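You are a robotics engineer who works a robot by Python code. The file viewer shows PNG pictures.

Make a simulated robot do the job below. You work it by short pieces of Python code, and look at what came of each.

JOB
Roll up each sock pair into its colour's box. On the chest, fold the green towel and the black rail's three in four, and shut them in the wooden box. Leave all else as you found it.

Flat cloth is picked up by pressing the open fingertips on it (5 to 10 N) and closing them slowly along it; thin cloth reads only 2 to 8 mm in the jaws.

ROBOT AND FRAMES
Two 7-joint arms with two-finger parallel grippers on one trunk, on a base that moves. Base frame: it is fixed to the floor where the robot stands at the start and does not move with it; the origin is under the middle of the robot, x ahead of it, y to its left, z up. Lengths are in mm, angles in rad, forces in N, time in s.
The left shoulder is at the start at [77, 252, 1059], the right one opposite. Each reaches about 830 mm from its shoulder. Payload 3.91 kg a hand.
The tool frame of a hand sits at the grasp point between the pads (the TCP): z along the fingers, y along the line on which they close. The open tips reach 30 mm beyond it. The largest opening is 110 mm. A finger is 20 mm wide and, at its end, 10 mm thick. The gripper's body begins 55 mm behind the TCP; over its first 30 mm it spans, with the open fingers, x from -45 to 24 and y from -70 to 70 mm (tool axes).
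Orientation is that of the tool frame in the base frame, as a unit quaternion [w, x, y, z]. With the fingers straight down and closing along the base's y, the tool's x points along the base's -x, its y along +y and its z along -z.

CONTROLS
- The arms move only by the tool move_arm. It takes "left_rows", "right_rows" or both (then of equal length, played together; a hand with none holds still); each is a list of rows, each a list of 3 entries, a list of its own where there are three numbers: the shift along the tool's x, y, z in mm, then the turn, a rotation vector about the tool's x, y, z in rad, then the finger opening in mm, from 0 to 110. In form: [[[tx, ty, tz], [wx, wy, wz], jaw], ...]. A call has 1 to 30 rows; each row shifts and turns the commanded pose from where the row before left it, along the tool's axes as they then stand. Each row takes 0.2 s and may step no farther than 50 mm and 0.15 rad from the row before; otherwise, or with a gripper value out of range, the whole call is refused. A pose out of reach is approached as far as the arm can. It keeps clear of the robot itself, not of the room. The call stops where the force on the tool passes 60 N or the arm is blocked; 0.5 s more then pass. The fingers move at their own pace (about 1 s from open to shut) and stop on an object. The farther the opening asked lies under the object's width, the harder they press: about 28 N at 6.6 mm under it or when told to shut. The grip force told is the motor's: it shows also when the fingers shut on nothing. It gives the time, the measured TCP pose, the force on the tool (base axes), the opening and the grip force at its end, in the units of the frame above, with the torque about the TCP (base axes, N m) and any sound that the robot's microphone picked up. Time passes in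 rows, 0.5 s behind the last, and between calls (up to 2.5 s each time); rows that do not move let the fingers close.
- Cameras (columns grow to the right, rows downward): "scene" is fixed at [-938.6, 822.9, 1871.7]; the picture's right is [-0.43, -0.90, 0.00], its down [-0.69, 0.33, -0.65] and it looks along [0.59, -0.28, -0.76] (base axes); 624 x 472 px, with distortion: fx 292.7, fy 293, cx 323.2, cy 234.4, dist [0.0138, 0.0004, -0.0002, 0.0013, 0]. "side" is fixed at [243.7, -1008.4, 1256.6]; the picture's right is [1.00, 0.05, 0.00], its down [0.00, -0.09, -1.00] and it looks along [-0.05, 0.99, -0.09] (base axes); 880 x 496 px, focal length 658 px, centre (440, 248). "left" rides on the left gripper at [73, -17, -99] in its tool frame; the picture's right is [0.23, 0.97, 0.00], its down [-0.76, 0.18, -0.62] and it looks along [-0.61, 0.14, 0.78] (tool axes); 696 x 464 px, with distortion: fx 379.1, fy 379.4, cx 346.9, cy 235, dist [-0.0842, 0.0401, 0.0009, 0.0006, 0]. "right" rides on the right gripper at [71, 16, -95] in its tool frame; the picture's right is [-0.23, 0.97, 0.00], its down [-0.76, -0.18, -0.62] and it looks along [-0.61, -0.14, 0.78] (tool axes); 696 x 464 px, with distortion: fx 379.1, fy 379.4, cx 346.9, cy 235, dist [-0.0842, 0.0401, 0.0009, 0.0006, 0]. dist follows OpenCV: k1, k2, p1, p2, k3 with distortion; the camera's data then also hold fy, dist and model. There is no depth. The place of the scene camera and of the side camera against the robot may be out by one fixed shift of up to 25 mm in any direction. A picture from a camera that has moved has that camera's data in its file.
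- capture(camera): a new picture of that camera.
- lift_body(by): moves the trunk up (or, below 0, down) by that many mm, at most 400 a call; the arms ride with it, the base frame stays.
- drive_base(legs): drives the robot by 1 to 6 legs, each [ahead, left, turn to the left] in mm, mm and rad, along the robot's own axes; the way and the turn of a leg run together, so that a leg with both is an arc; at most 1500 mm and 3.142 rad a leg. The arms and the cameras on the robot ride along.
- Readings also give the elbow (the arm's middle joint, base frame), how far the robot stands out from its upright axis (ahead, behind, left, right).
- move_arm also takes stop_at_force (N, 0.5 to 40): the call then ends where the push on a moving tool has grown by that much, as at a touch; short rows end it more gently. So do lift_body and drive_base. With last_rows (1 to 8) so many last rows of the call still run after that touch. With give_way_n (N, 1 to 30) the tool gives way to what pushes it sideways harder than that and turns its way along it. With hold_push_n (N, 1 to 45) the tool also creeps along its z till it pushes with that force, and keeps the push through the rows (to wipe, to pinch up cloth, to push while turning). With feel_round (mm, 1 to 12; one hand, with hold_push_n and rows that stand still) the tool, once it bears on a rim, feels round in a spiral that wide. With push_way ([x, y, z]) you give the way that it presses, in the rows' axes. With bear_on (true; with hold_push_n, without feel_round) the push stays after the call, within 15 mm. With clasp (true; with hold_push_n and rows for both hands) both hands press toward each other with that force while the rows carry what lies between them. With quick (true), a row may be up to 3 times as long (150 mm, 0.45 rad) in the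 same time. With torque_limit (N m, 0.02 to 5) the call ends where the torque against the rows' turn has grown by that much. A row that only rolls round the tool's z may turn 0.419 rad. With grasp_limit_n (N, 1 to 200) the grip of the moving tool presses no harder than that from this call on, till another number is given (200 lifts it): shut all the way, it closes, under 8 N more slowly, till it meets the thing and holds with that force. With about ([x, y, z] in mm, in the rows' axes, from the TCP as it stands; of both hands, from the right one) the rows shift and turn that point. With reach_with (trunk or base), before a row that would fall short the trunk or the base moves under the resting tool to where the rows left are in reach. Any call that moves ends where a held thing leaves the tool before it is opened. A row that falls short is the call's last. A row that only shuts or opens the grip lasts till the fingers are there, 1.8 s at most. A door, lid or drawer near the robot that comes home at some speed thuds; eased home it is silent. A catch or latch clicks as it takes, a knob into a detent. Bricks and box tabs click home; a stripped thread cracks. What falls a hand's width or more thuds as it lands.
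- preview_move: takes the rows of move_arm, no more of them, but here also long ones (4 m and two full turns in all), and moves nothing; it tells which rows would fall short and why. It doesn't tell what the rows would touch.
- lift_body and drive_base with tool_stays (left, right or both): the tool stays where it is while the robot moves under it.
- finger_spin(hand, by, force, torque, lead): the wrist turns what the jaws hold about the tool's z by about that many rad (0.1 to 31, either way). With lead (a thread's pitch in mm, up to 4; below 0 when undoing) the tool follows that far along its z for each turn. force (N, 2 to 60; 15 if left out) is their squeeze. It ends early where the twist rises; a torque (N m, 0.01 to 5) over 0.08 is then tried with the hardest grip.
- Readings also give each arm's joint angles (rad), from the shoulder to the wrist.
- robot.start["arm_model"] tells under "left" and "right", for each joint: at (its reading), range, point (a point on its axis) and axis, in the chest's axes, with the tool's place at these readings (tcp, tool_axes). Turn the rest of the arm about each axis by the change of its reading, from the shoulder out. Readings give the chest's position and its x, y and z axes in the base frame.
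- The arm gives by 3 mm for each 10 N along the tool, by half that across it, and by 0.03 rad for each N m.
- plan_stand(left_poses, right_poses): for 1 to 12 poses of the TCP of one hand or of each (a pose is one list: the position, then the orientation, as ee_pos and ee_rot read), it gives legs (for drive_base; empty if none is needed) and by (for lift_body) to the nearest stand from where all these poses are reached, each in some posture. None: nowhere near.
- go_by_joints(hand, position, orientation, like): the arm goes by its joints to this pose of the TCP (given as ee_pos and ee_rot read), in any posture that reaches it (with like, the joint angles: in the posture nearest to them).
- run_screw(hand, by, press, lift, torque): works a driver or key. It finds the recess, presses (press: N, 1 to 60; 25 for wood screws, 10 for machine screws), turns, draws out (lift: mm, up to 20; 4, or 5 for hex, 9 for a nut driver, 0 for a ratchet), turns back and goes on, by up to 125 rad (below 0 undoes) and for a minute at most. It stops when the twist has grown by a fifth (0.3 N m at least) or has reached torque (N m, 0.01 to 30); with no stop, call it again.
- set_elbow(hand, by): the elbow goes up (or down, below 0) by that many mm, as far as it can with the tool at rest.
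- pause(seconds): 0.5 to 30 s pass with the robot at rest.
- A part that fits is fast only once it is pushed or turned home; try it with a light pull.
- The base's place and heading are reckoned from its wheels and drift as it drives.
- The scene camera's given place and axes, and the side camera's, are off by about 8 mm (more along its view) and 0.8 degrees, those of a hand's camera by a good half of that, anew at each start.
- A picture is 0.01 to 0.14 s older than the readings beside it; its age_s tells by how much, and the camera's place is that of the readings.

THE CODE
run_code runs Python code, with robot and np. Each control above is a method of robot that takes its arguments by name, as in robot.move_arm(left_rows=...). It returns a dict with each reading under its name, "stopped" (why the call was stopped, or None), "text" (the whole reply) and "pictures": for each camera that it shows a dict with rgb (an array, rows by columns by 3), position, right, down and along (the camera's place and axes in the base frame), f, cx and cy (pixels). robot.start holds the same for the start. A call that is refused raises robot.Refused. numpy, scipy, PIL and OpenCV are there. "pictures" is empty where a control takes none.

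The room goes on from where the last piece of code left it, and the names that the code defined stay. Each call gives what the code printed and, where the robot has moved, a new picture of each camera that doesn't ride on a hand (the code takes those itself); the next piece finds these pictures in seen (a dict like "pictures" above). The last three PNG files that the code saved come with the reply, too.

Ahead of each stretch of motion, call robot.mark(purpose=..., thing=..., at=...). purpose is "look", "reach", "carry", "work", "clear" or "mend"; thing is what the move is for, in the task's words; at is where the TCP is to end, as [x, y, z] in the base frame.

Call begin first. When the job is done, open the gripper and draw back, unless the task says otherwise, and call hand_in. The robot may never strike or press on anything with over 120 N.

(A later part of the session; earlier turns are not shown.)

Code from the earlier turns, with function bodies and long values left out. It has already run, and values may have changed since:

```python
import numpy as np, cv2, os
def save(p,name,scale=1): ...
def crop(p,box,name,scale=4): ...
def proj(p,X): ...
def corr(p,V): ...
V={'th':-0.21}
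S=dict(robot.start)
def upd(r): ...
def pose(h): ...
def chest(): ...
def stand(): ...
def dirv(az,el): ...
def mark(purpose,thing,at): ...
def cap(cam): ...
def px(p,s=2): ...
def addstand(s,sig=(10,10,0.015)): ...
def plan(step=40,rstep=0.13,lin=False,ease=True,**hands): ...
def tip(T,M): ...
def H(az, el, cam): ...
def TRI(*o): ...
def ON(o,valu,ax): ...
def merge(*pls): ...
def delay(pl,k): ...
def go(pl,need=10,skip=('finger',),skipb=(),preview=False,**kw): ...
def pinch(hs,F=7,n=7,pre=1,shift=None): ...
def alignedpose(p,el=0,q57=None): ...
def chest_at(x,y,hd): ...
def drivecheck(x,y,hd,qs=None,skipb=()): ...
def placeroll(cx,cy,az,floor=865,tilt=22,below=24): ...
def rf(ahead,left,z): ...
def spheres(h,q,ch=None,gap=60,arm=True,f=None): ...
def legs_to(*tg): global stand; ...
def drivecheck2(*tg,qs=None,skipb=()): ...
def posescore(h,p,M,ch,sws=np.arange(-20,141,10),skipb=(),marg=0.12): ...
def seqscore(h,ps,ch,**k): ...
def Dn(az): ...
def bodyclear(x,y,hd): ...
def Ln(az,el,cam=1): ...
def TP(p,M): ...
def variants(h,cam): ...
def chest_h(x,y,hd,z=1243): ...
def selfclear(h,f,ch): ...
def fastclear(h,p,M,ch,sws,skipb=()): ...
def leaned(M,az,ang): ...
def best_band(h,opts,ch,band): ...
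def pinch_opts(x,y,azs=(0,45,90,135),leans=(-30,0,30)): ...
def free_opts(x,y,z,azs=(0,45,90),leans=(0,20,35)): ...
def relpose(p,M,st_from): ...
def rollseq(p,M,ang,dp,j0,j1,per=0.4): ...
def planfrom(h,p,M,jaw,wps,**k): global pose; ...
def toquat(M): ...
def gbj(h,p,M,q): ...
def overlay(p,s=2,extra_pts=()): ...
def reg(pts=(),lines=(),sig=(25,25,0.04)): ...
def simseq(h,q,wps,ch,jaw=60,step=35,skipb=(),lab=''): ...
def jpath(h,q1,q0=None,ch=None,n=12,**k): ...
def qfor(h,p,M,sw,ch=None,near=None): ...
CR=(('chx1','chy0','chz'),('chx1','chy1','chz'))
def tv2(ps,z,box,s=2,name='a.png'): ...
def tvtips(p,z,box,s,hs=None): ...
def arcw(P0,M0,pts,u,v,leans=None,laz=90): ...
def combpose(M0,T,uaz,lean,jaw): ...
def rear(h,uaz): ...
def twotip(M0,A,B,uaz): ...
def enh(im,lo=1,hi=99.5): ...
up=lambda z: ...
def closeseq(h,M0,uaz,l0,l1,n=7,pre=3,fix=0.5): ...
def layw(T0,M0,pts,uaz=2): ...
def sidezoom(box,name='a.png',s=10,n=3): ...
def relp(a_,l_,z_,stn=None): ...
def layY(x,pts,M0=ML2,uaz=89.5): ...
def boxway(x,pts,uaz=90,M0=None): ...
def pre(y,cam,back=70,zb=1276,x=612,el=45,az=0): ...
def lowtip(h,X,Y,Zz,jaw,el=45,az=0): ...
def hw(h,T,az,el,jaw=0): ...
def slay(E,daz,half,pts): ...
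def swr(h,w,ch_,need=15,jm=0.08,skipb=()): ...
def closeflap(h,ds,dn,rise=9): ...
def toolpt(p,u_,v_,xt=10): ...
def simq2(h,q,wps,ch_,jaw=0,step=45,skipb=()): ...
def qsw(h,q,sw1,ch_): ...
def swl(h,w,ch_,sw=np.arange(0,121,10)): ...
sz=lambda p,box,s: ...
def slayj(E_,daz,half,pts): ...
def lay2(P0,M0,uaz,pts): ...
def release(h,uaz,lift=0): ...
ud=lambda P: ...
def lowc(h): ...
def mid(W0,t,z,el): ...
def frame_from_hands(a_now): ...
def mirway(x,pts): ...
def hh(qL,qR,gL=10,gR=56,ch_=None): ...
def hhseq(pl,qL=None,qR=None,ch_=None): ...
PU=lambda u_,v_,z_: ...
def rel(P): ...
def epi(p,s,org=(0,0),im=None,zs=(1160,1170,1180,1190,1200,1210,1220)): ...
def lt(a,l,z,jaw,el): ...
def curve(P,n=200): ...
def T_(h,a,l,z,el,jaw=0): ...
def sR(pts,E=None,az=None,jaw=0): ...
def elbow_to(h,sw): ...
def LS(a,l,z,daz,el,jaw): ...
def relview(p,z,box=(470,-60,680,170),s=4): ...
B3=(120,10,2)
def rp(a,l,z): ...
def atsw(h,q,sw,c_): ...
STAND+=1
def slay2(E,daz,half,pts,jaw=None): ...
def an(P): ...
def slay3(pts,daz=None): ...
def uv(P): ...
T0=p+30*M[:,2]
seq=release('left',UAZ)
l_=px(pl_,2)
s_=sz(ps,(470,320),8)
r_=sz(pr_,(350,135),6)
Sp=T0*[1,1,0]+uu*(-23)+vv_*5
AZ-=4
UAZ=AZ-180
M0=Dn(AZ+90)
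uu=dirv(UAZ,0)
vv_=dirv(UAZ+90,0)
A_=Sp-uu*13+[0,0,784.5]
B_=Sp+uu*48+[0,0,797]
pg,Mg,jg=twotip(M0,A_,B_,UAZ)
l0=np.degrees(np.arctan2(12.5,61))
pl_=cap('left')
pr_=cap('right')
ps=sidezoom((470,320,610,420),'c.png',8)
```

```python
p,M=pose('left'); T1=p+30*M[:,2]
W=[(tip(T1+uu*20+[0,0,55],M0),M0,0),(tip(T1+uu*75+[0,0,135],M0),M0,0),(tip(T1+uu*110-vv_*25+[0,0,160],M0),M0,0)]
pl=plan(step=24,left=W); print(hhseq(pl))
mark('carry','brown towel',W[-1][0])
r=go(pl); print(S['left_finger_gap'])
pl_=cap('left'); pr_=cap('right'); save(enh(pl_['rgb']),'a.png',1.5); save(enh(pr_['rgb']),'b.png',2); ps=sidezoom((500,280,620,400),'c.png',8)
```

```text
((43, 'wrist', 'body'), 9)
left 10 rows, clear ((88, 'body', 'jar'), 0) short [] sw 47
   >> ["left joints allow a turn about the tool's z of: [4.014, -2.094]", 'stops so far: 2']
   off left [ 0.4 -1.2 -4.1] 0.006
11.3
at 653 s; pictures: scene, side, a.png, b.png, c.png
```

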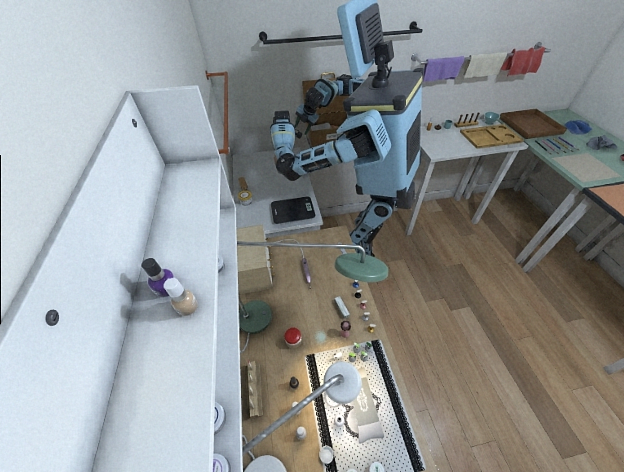

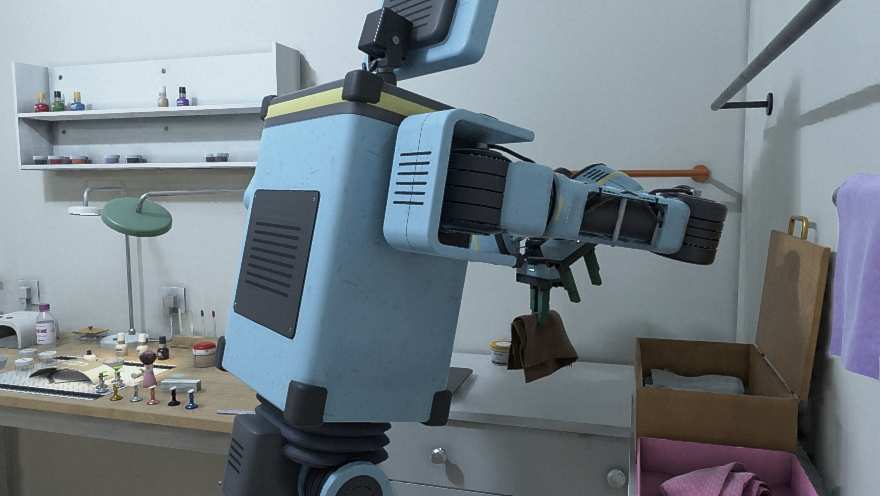

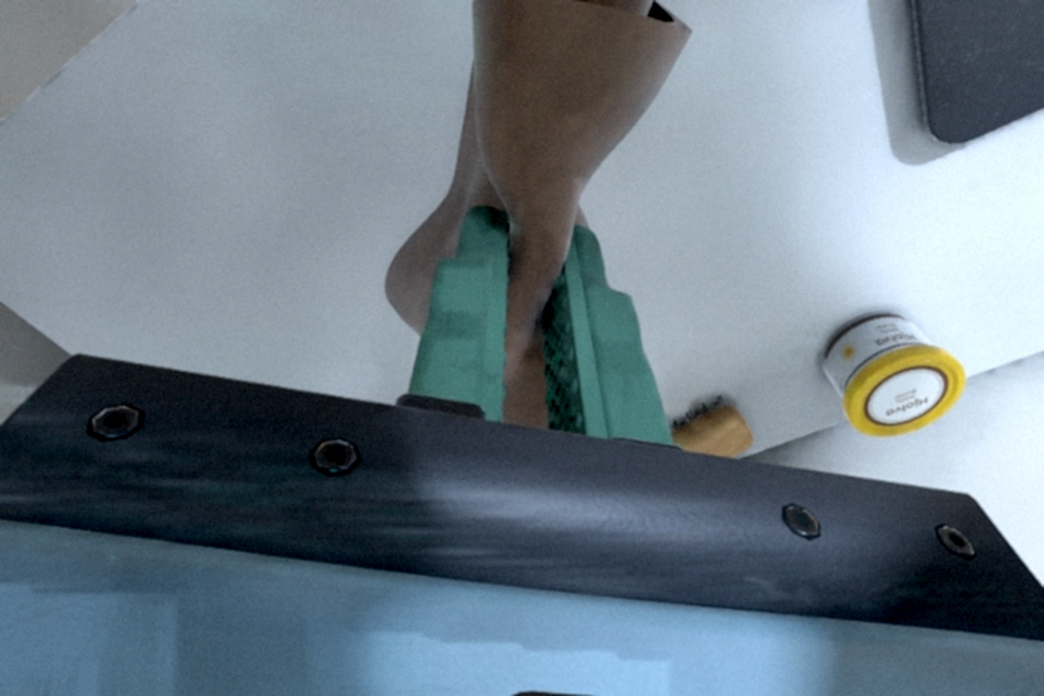

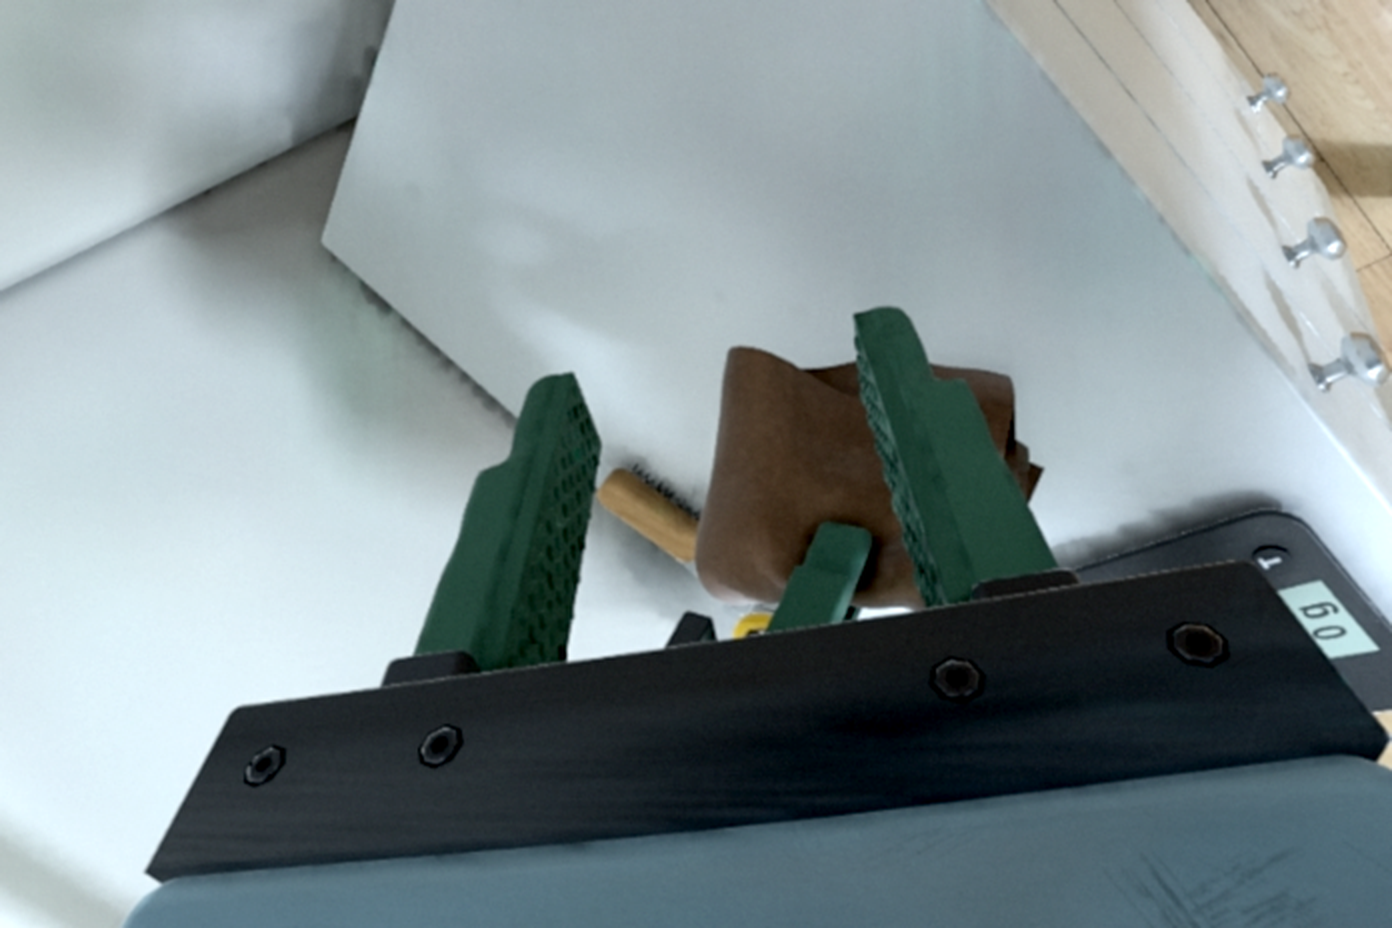

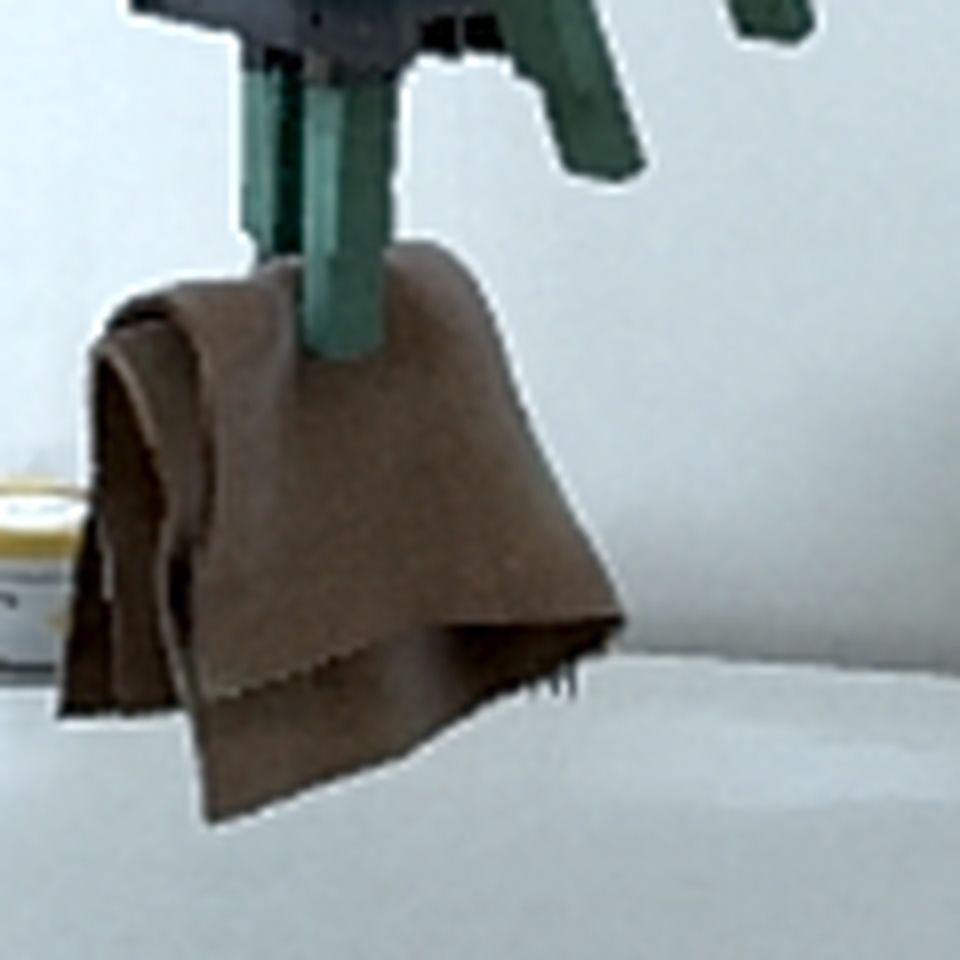

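```python
hd=np.degrees(stand()[2]); qL=np.array(S['left_joint angles']); qR=np.array(S['right_joint angles']); ch0=chest()
Mc=Dn(178+hd); Wc=[(tip(relp(470,175,1040),Mc),Mc,0),(tip(relp(425,185,1112),Mc),Mc,0)]
q1=simseq('left',qL,Wc,ch0,jaw=0); print(hhseq(plan(step=30,left=Wc))); drivecheck2(B3,qs={'left':q1})
c3=chest_at(*B3)
WB=mirway(555,[(70,1108,4)])+mirway(568,[(-22,1095,9)])+mirway(577,[(-32,1042,14)])+mirway(579,[(20,1005,20),(55,970,22),(92,942,21),(132,926,18)])
q2=simseq('left',q1,WB,c3,jaw=0,step=20)
```

```text
left 7 clear ((126, 'upper', 'orail'), 6) self 85 short [] jm 0.0 minq4 1.61 sw [57, 61, 68] [1.6, 0.6, -1.0, 1.9, 1.6, -2.0, 1.2]
((57, 'wrist', 'body'), 0)
{'left': ((44, 'wrist', 'brail'), 0, 15), 'right': ((52, 'finger', 'wbF'), 0, 6)}
     left 26 clear ((33, 'wrist', 'brail'), 7) self 52 short [] jm 0.01 minq4 1.5 sw [68, 65, 67] [1.3, 0.6, -1.1, 1.7, 1.3, -1.5, 1.0]
at 653 s; pictures: none, as the robot has not moved
```

```python
Mc=leaned(leaned(Dn(178+hd),hd-90,9),hd,4); Wc=[(tip(relp(475,172,1040),Mc),Mc,0),(tip(relp(430,175,1112),Mc),Mc,0)]
q1=simseq('left',qL,Wc,ch0,jaw=0); pl=plan(step=30,left=Wc); print(hhseq(pl)); assert drivecheck2(B3,qs={'left':q1})>30
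q2=simseq('left',q1,WB,c3,jaw=0,step=20)
mark('carry','brown towel',[579,132,956])
r=go(pl); assert drivecheck2(B3)>30
r=upd(robot.drive_base(legs=legs_to(B3))); print(r['stopped'],stand(),S['left_finger_gap'])
STAND+=1; addstand(STAND)
pl_=cap('left'); pr_=cap('right'); save(overlay(pl_),'a.png'); save(overlay(pr_),'b.png'); print(pose('left')[0]); ps=sidezoom((600,220,840,440),'c.png',4)
```

```text
left 7 clear ((141, 'fore', 'orail'), 4) self 86 short [] jm 0.01 minq4 1.62 sw [57, 55, 57] [1.4, 0.6, -0.8, 2.0, 1.5, -2.0, 1.1]
((60, 'wrist', 'body'), 0)
{'left': ((55, 'wrist', 'brail'), 0, 15), 'right': ((52, 'finger', 'wbF'), 0, 6)}
     left 26 clear ((33, 'wrist', 'brail'), 7) self 49 short [] jm 0.0 minq4 1.5 sw [58, 59, 62] [1.2, 0.6, -1.0, 1.7, 1.3, -1.5, 1.0]
left 8 rows, clear ((140, 'fore', 'orail'), 4) short [] sw 57
   >> ["left joints allow a turn about the tool's z of: [4.014, -1.745]", 'stops so far: 2']
{'left': ((54, 'wrist', 'brail'), 0, 15), 'right': ((51, 'finger', 'wbF'), 0, 6)}
None (np.float64(112.80119210614045), np.float64(12.506972331110427), np.float64(0.01647618975613313)) 9.0
[ 541.6  194.1 1141.6]
at 659 s; pictures: scene, side, a.png, b.png, c.png
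```

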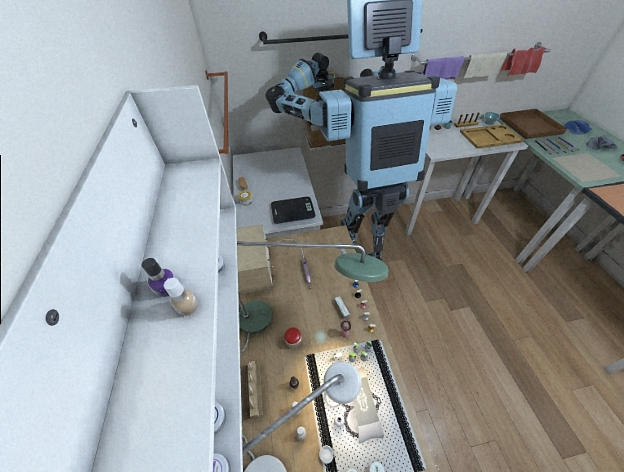

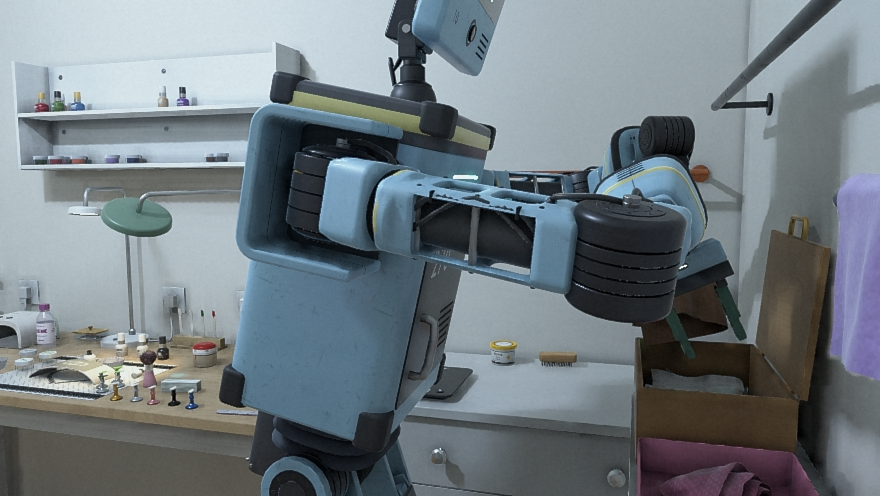

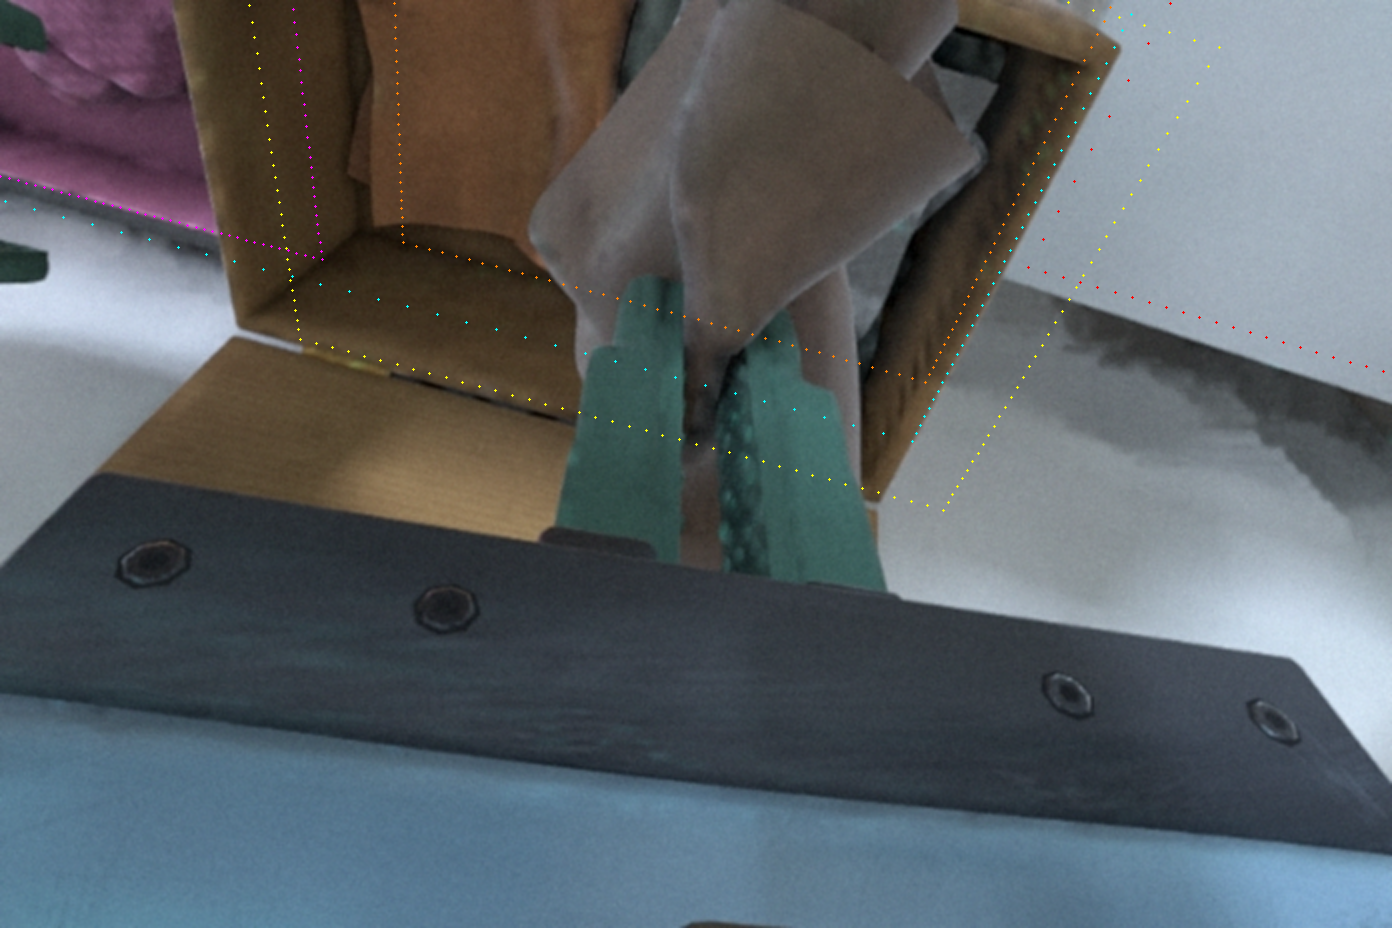

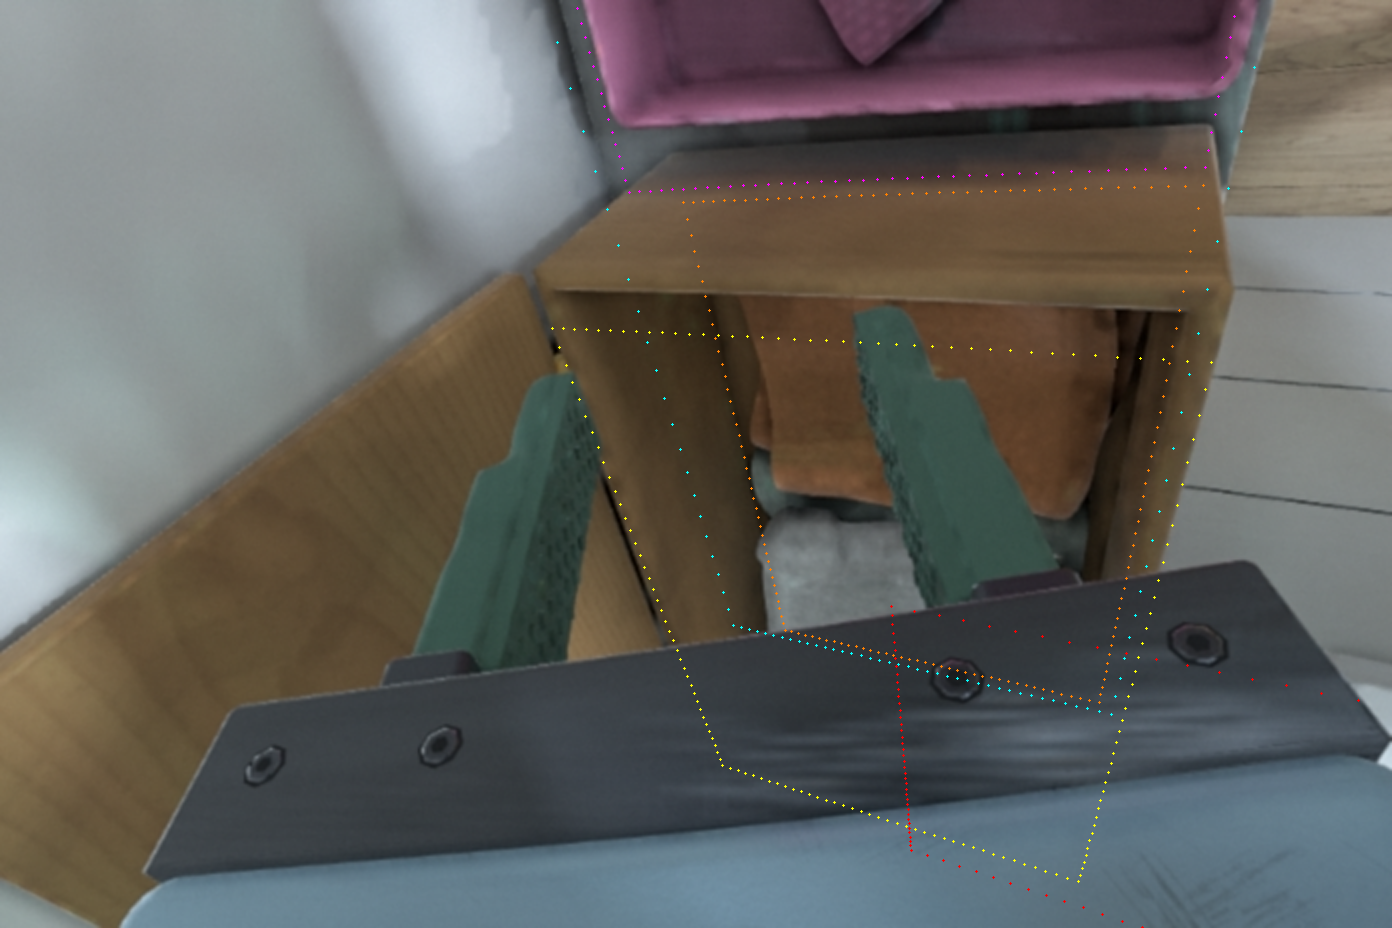

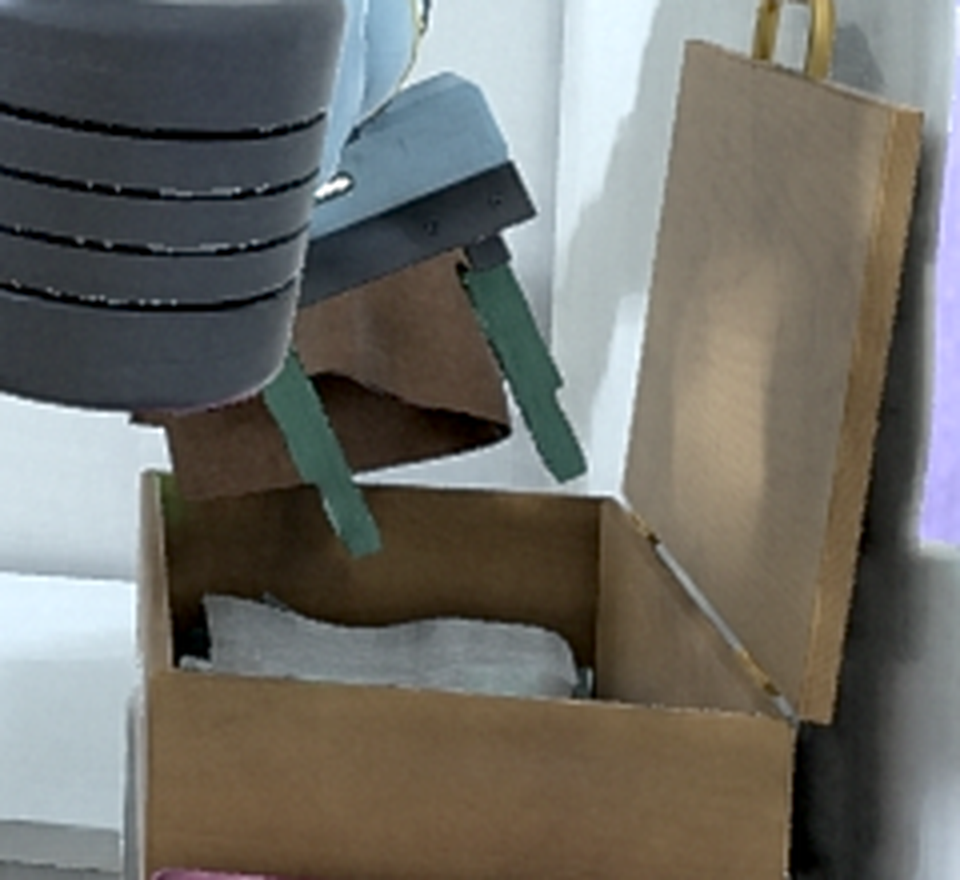

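```python
l_=px(pl_,2); r_=px(pr_,2); s_=sz(ps,(600,220),4)
reg(pts=[(('bx1','by0','bz1'),l_(237,326)),(('bx0','by1','bz1'),l_(1121,47)),(('bx1','by1','bz1'),l_(879,500)),(('bx1','by0','bz1'),r_(533,268)),(('bx0','by0','bz1'),r_(1231,283))],lines=[CR+(l_(1385,403),)])
hd=np.degrees(stand()[2]); p,M=pose('left'); T1=p+30*M[:,2]; print('Ltip',T1)
print('towel',[np.round(ON(s_(*u),T1[1]+dy,1)).tolist() for u,dy in [((130,422),15),((182,502),-15),((510,432),-15),((320,372),-20)]])
save(enh(cap('left')['rgb']),'a.png',2); ps=sidezoom((620,270,750,360),'c.png',8)
```

```text
res px [ 3.8 -1.3  6.9  2.4  1.4  2.7 -3.4 -4.7  0.9 -2.1  2.4] stand [113.  13.] 0.9 -> [113.  25.] 2.3
Ltip [ 539.1  212.9 1112. ]
towel [[480.0, 228.0, 1010.0], [502.0, 198.0, 984.0], [625.0, 198.0, 1020.0], [553.0, 193.0, 1042.0]]
at 659 s; pictures: a.png, c.png
```

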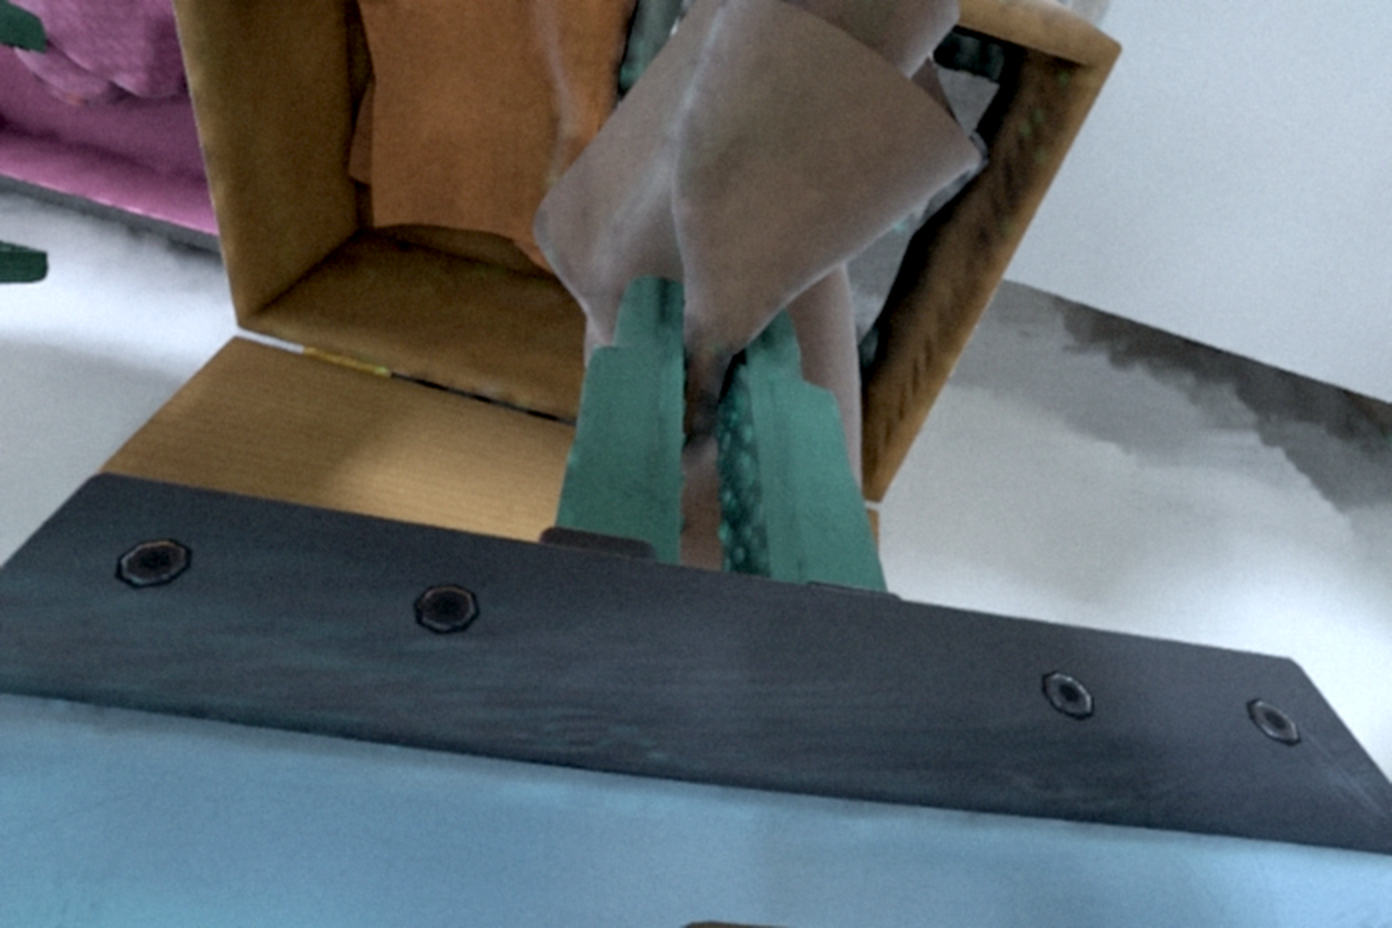

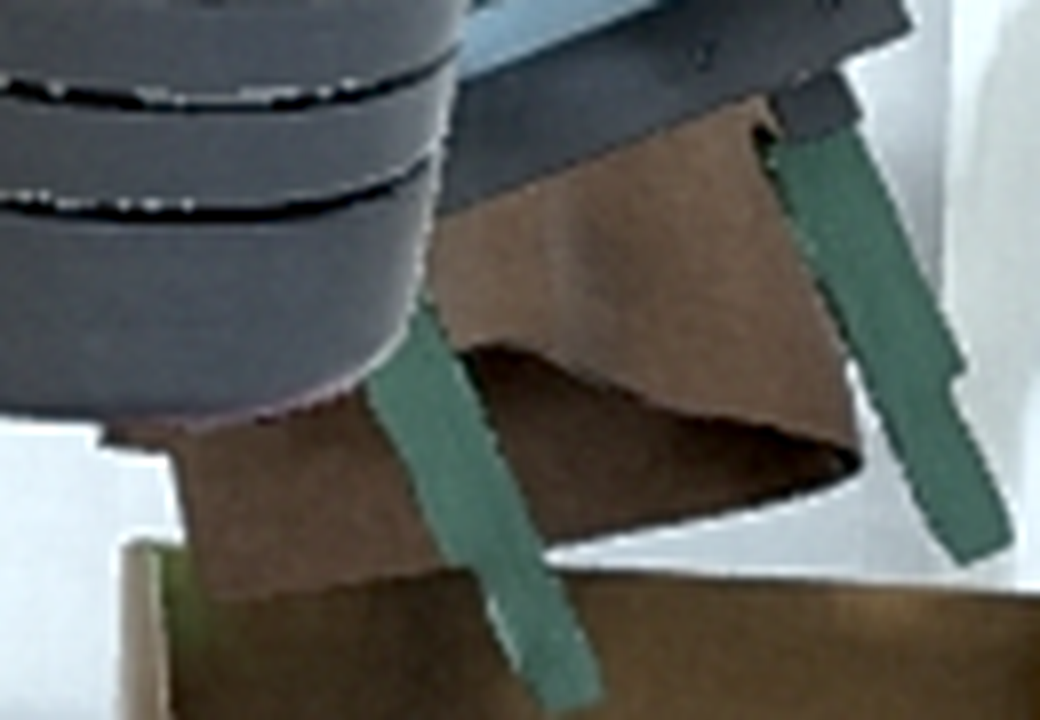

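```python
qL=np.array(S['left_joint angles']); qR=np.array(S['right_joint angles']); ch0=chest()
for az,el in [(20,-35),(25,-45),(35,-40),(15,-45)]:
    w=(relp(400,-270,1085),H(hd+az,el,1),56); q2=simseq('right',qR,[w],ch0,lab=str((az,el)))
    M=w[1]; c=dict(corr(pr_,V)); c.update(position=w[0]+M@[71,16,-95],right=M@[-0.23,0.97,0],down=M@[-0.76,-0.18,-0.62],along=M@[-0.61,-0.14,0.78])
    print('      ',np.round(proj(c,np.array([[570,-22,1095],[570,-22,970],[500,-22,1000],[650,-22,1000],[580,100,930]]))).tolist())
```

```text
(20, -35) right 8 clear ((90, 'body', 'lid'), 0) self 94 short [5, 6, 7] jm 0.01 minq4 2.05 sw [78, 84, 92] [1.4, 1.5, -1.4, 2.5, 0.6, -0.8, -0.5]
       [[304.0, 339.0], [416.0, 259.0], [447.0, 336.0], [339.0, 219.0], [419.0, 285.0]]
    (25, -45) right 8 clear ((89, 'body', 'lid'), 0) self 94 short [] jm 0.03 minq4 2.04 sw [78, 82, 89] [1.5, 1.4, -1.3, 2.5, 1.0, -1.0, -0.8]
       [[270.0, 340.0], [372.0, 249.0], [409.0, 321.0], [291.0, 215.0], [371.0, 274.0]]
    (35, -40) right 8 clear ((90, 'body', 'lid'), 0) self 95 short [] jm 0.06 minq4 2.05 sw [78, 83, 92] [1.4, 1.5, -1.3, 2.4, 1.1, -0.7, -1.0]
       [[254.0, 294.0], [364.0, 215.0], [390.0, 291.0], [288.0, 170.0], [359.0, 234.0]]
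    (15, -45) right 8 clear ((88, 'body', 'lid'), 0) self 93 short [7] jm 0.01 minq4 2.04 sw [78, 82, 88] [1.5, 1.4, -1.3, 2.5, 0.8, -1.1, -0.5]
       [[300.0, 374.0], [400.0, 277.0], [443.0, 348.0], [317.0, 249.0], [404.0, 306.0]]
at 659 s; pictures: none, as the robot has not moved
```

```python
wR=(relp(415,-285,1085),H(hd+35,-40,1),56)
W=mirway(553,[(80,1112,9)])+mirway(566,[(-22,1100,10)])
pl=merge(plan(step=38,right=[wR]),delay(plan(step=26,left=W),1)); print(hhseq(pl))
mark('carry','brown towel',[579,132,956])
r=go(pl,need=15); print(S['left_finger_gap'])
pl_=cap('left'); pr_=cap('right'); save(enh(pl_['rgb']),'a.png',1.5); save(enh(pr_['rgb']),'b.png',2)
```

```text
((139, 'body', 'wrist'), 0)
right 12 rows, clear ((89, 'body', 'lid'), 0) short [] sw 92
left 12 rows, clear ((32, 'wrist', 'brail'), 8) short [] sw 75
   >> ["left joints allow a turn about the tool's z of: [4.189, -1.745]", "right joints allow a turn about the tool's z of: [4.014, -1.745]", 'stops so far: 2']
9.0
at 662 s; pictures: scene, side, a.png, b.png
```

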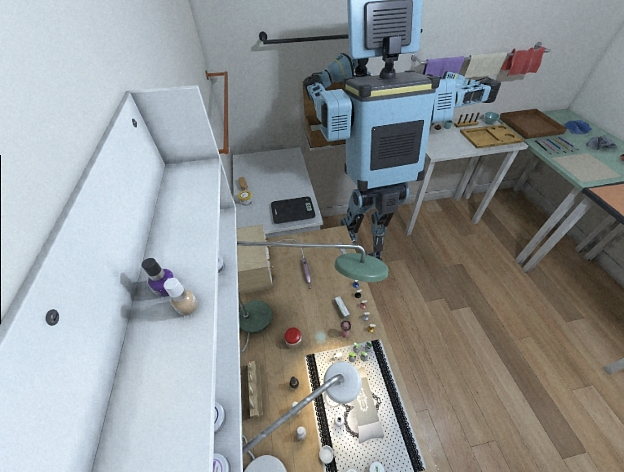

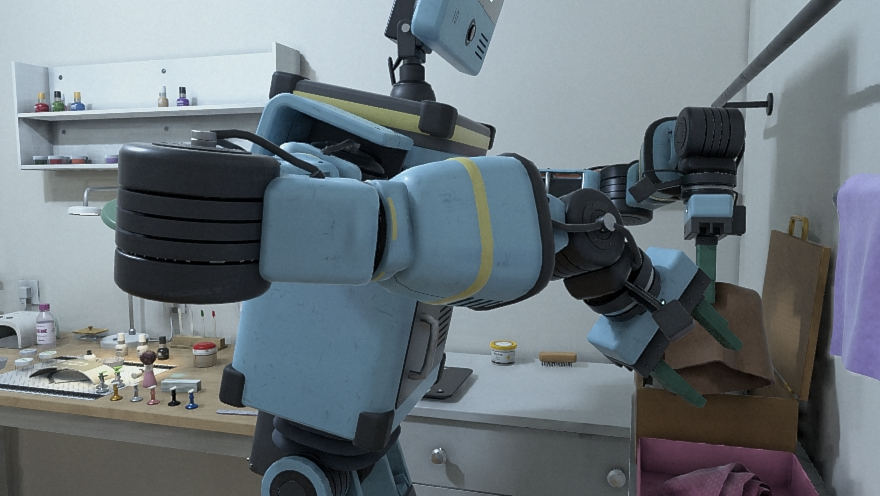

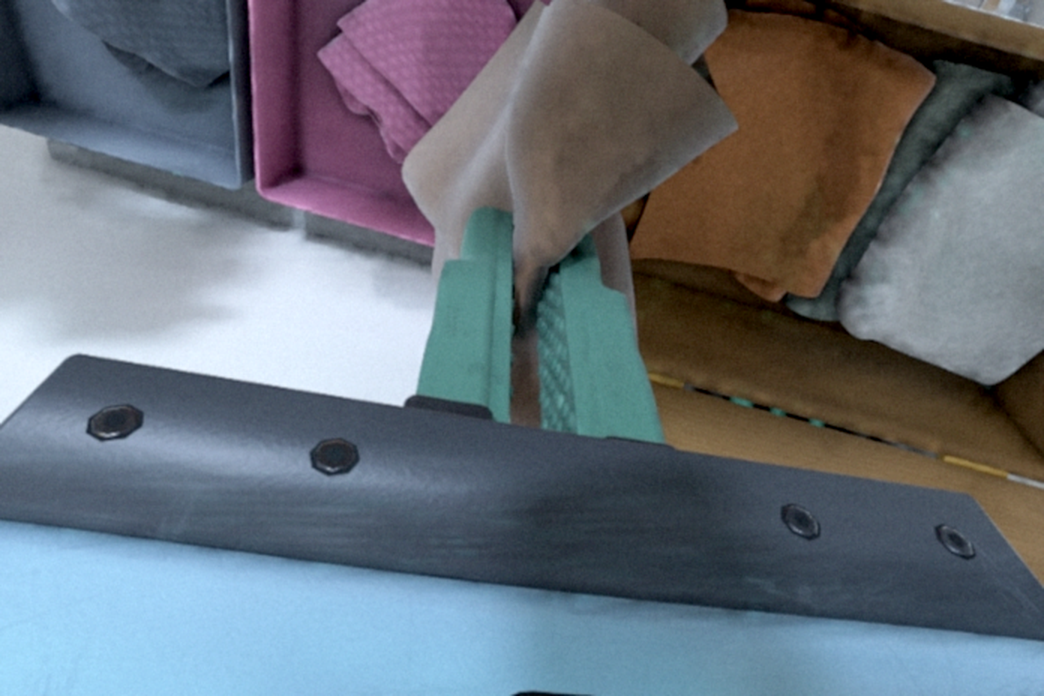

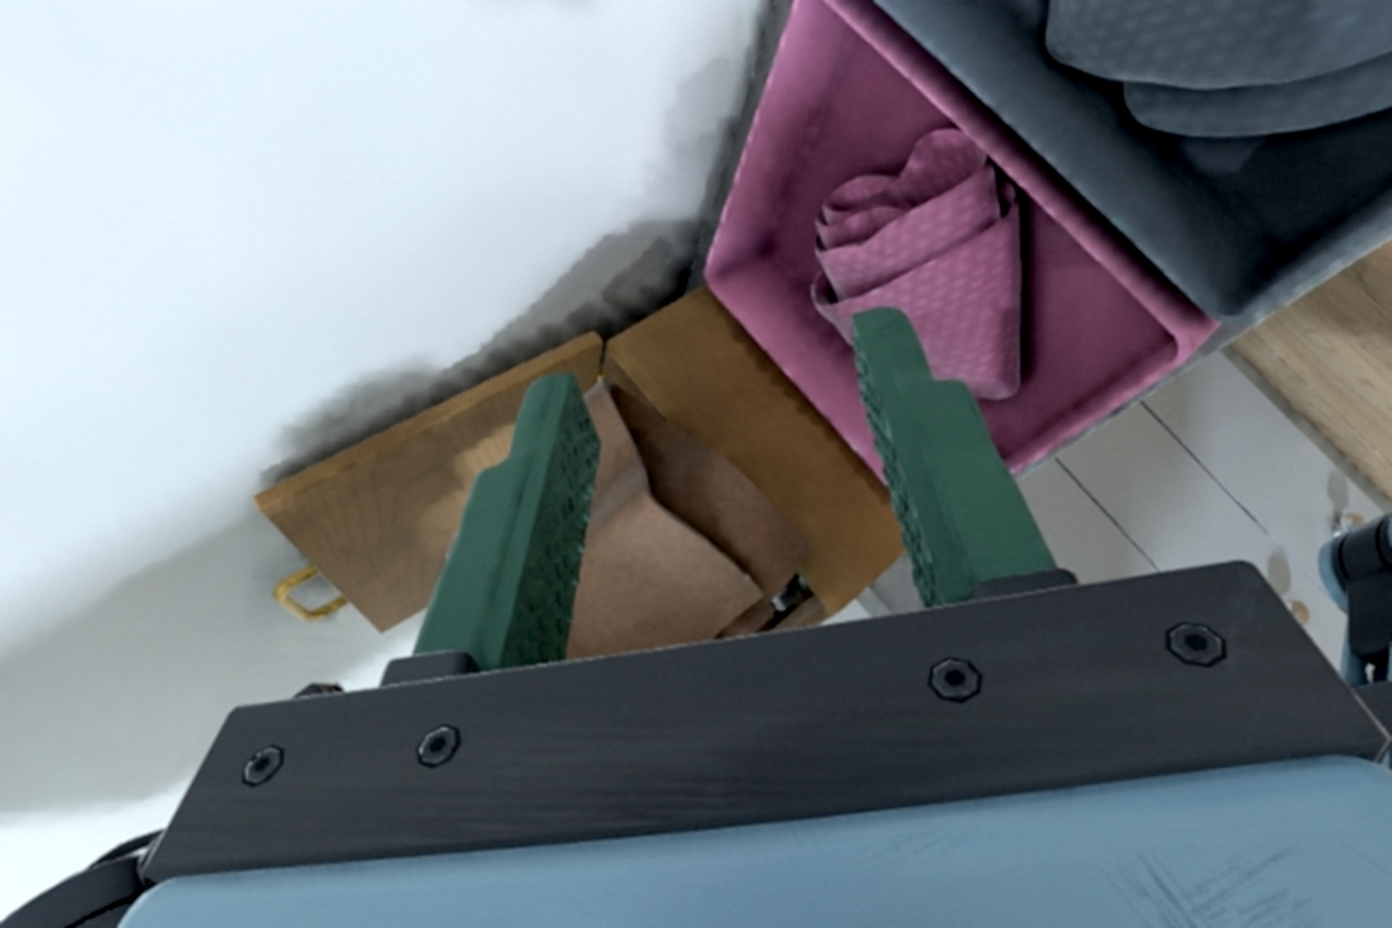

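```python
r_=px(pr_,2); print([np.round(ON(r_(*u),y,1)).tolist() for u,y in [((762,598),-42),((808,545),-32),((605,380),-35),((652,495),-60)]])
W=mirway(574,[(-34,1045,14)])+mirway(577,[(20,1006,20),(55,972,22),(92,945,21)])
r=go(plan(step=20,left=W),need=12); print(S['left_finger_gap'],S['left_wrist_force'])
pl_=cap('left'); pr_=cap('right'); save(enh(pl_['rgb']),'a.png',2); save(enh(pr_['rgb']),'b.png',1.5)
```

```text
[[519.0, -42.0, 1019.0], [524.0, -32.0, 980.0], [648.0, -35.0, 1007.0], [582.0, -60.0, 1034.0]]
left 13 rows, clear ((42, 'wrist', 'brail'), 0) short [] sw 72
   >> ["left joints allow a turn about the tool's z of: [4.014, -1.92]", 'stops so far: 2']
9.0 [0.1, -0.1, -0.8]
at 666 s; pictures: scene, side, a.png, b.png
```

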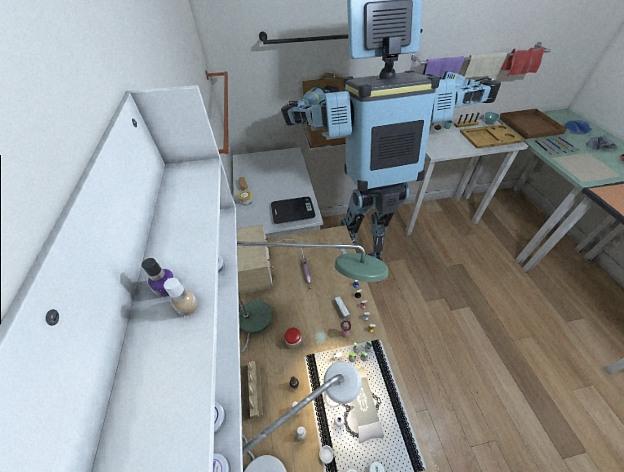

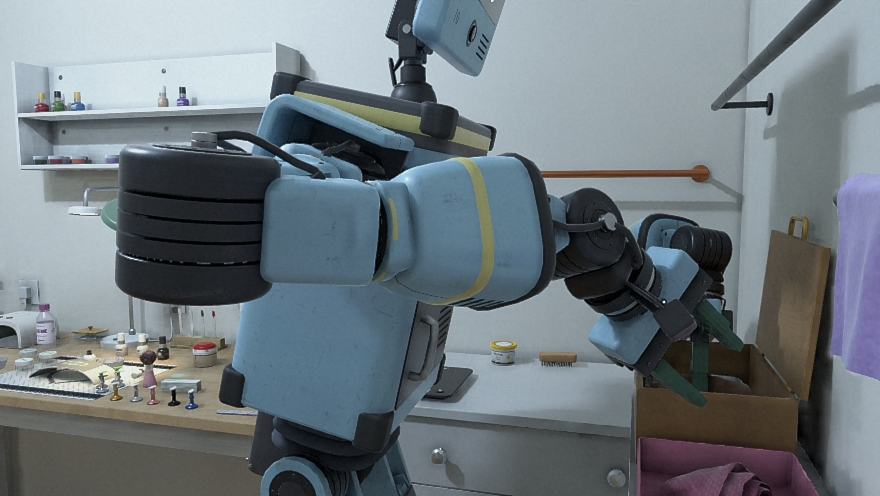

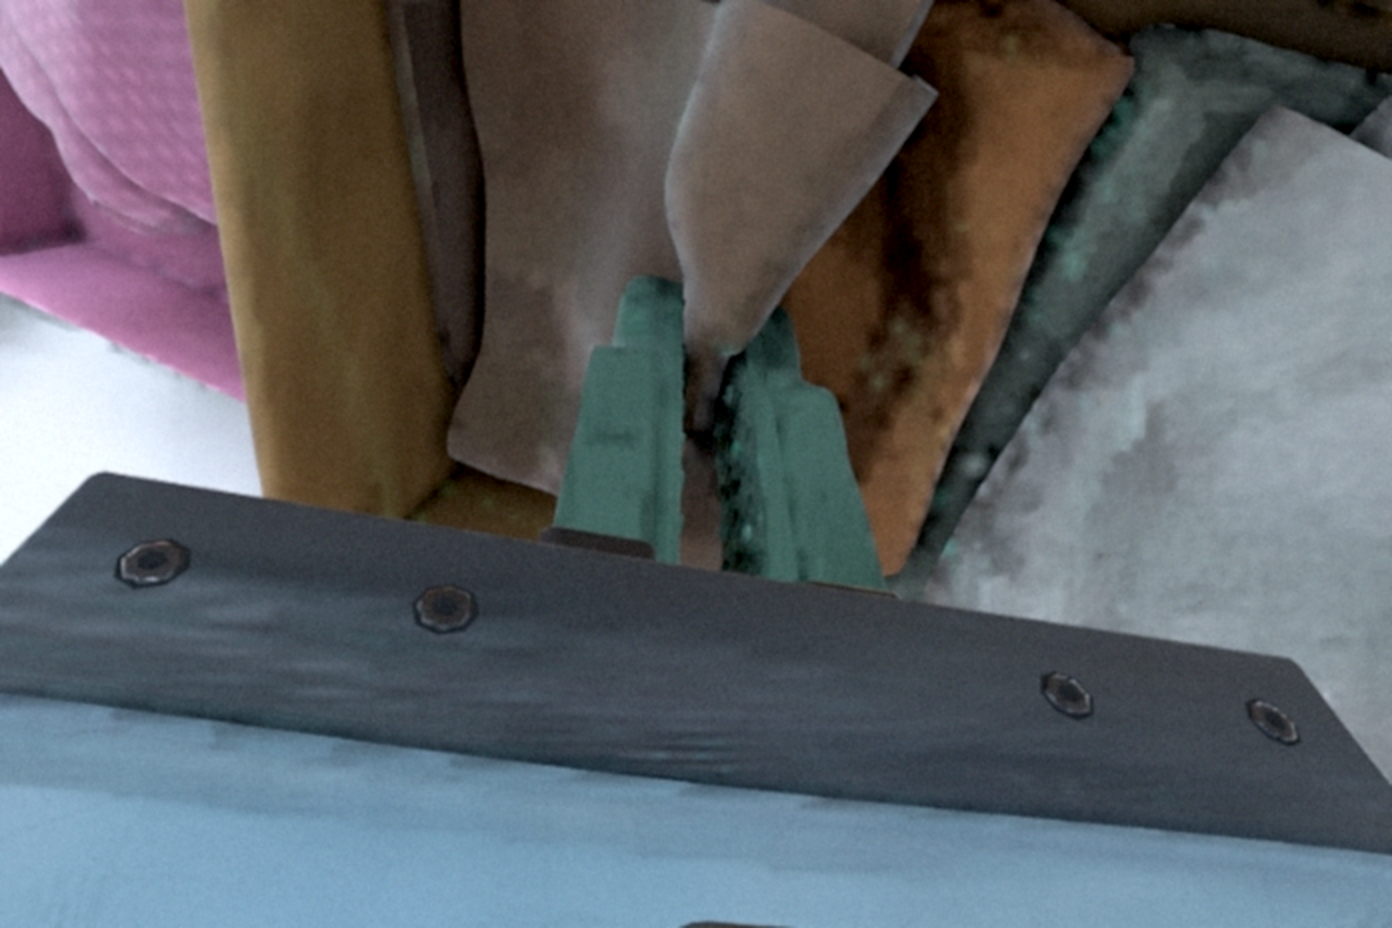

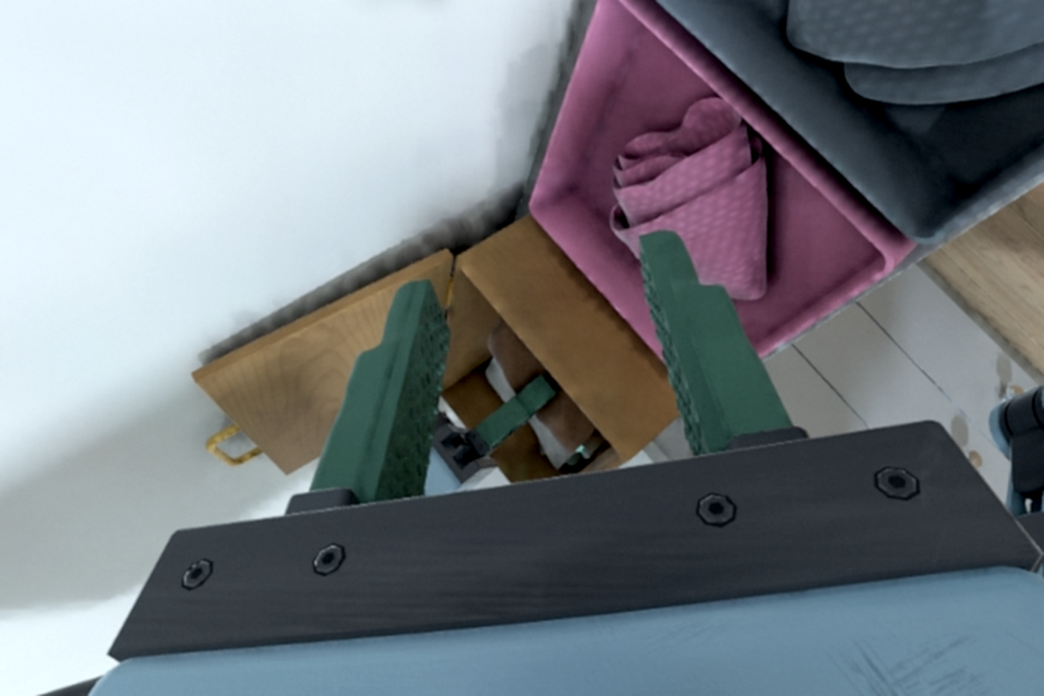

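```python
r=go(plan(step=14,left=mirway(577,[(115,930,21),(134,920,20)])),need=8); print(S['left_wrist_force'],S['left_finger_gap'])
p,M=pose('left'); z_=M[:,2]
seq=[(p+[0,-2,3],M,20),(p-z_*6+[0,-3,7],M,28),(p-z_*18+[0,-2,11],M,34),(p-z_*36+[0,0,16],M,42),(p-z_*56+[-4,-8,26],M,50),(p-z_*72+[-14,-28,42],M,54)]
mark('clear','brown towel',seq[-1][0])
r=go({'left':seq},need=8)
pl_=cap('left'); pr_=cap('right'); save(enh(pl_['rgb']),'a.png',2); save(enh(pr_['rgb']),'b.png',2)
```

```text
left 5 rows, clear ((53, 'wrist', 'lid'), 0) short [] sw 75
   >> ["left joints allow a turn about the tool's z of: [3.84, -2.094]", 'stops so far: 2']
[0.0, -0.5, -0.3] 9.0
left 6 rows, clear ((54, 'wrist', 'lid'), 0) short [] sw 73
   >> ["left joints allow a turn about the tool's z of: [4.014, -1.92]", 'stops so far: 2']
at 669 s; pictures: scene, side, a.png, b.png
```

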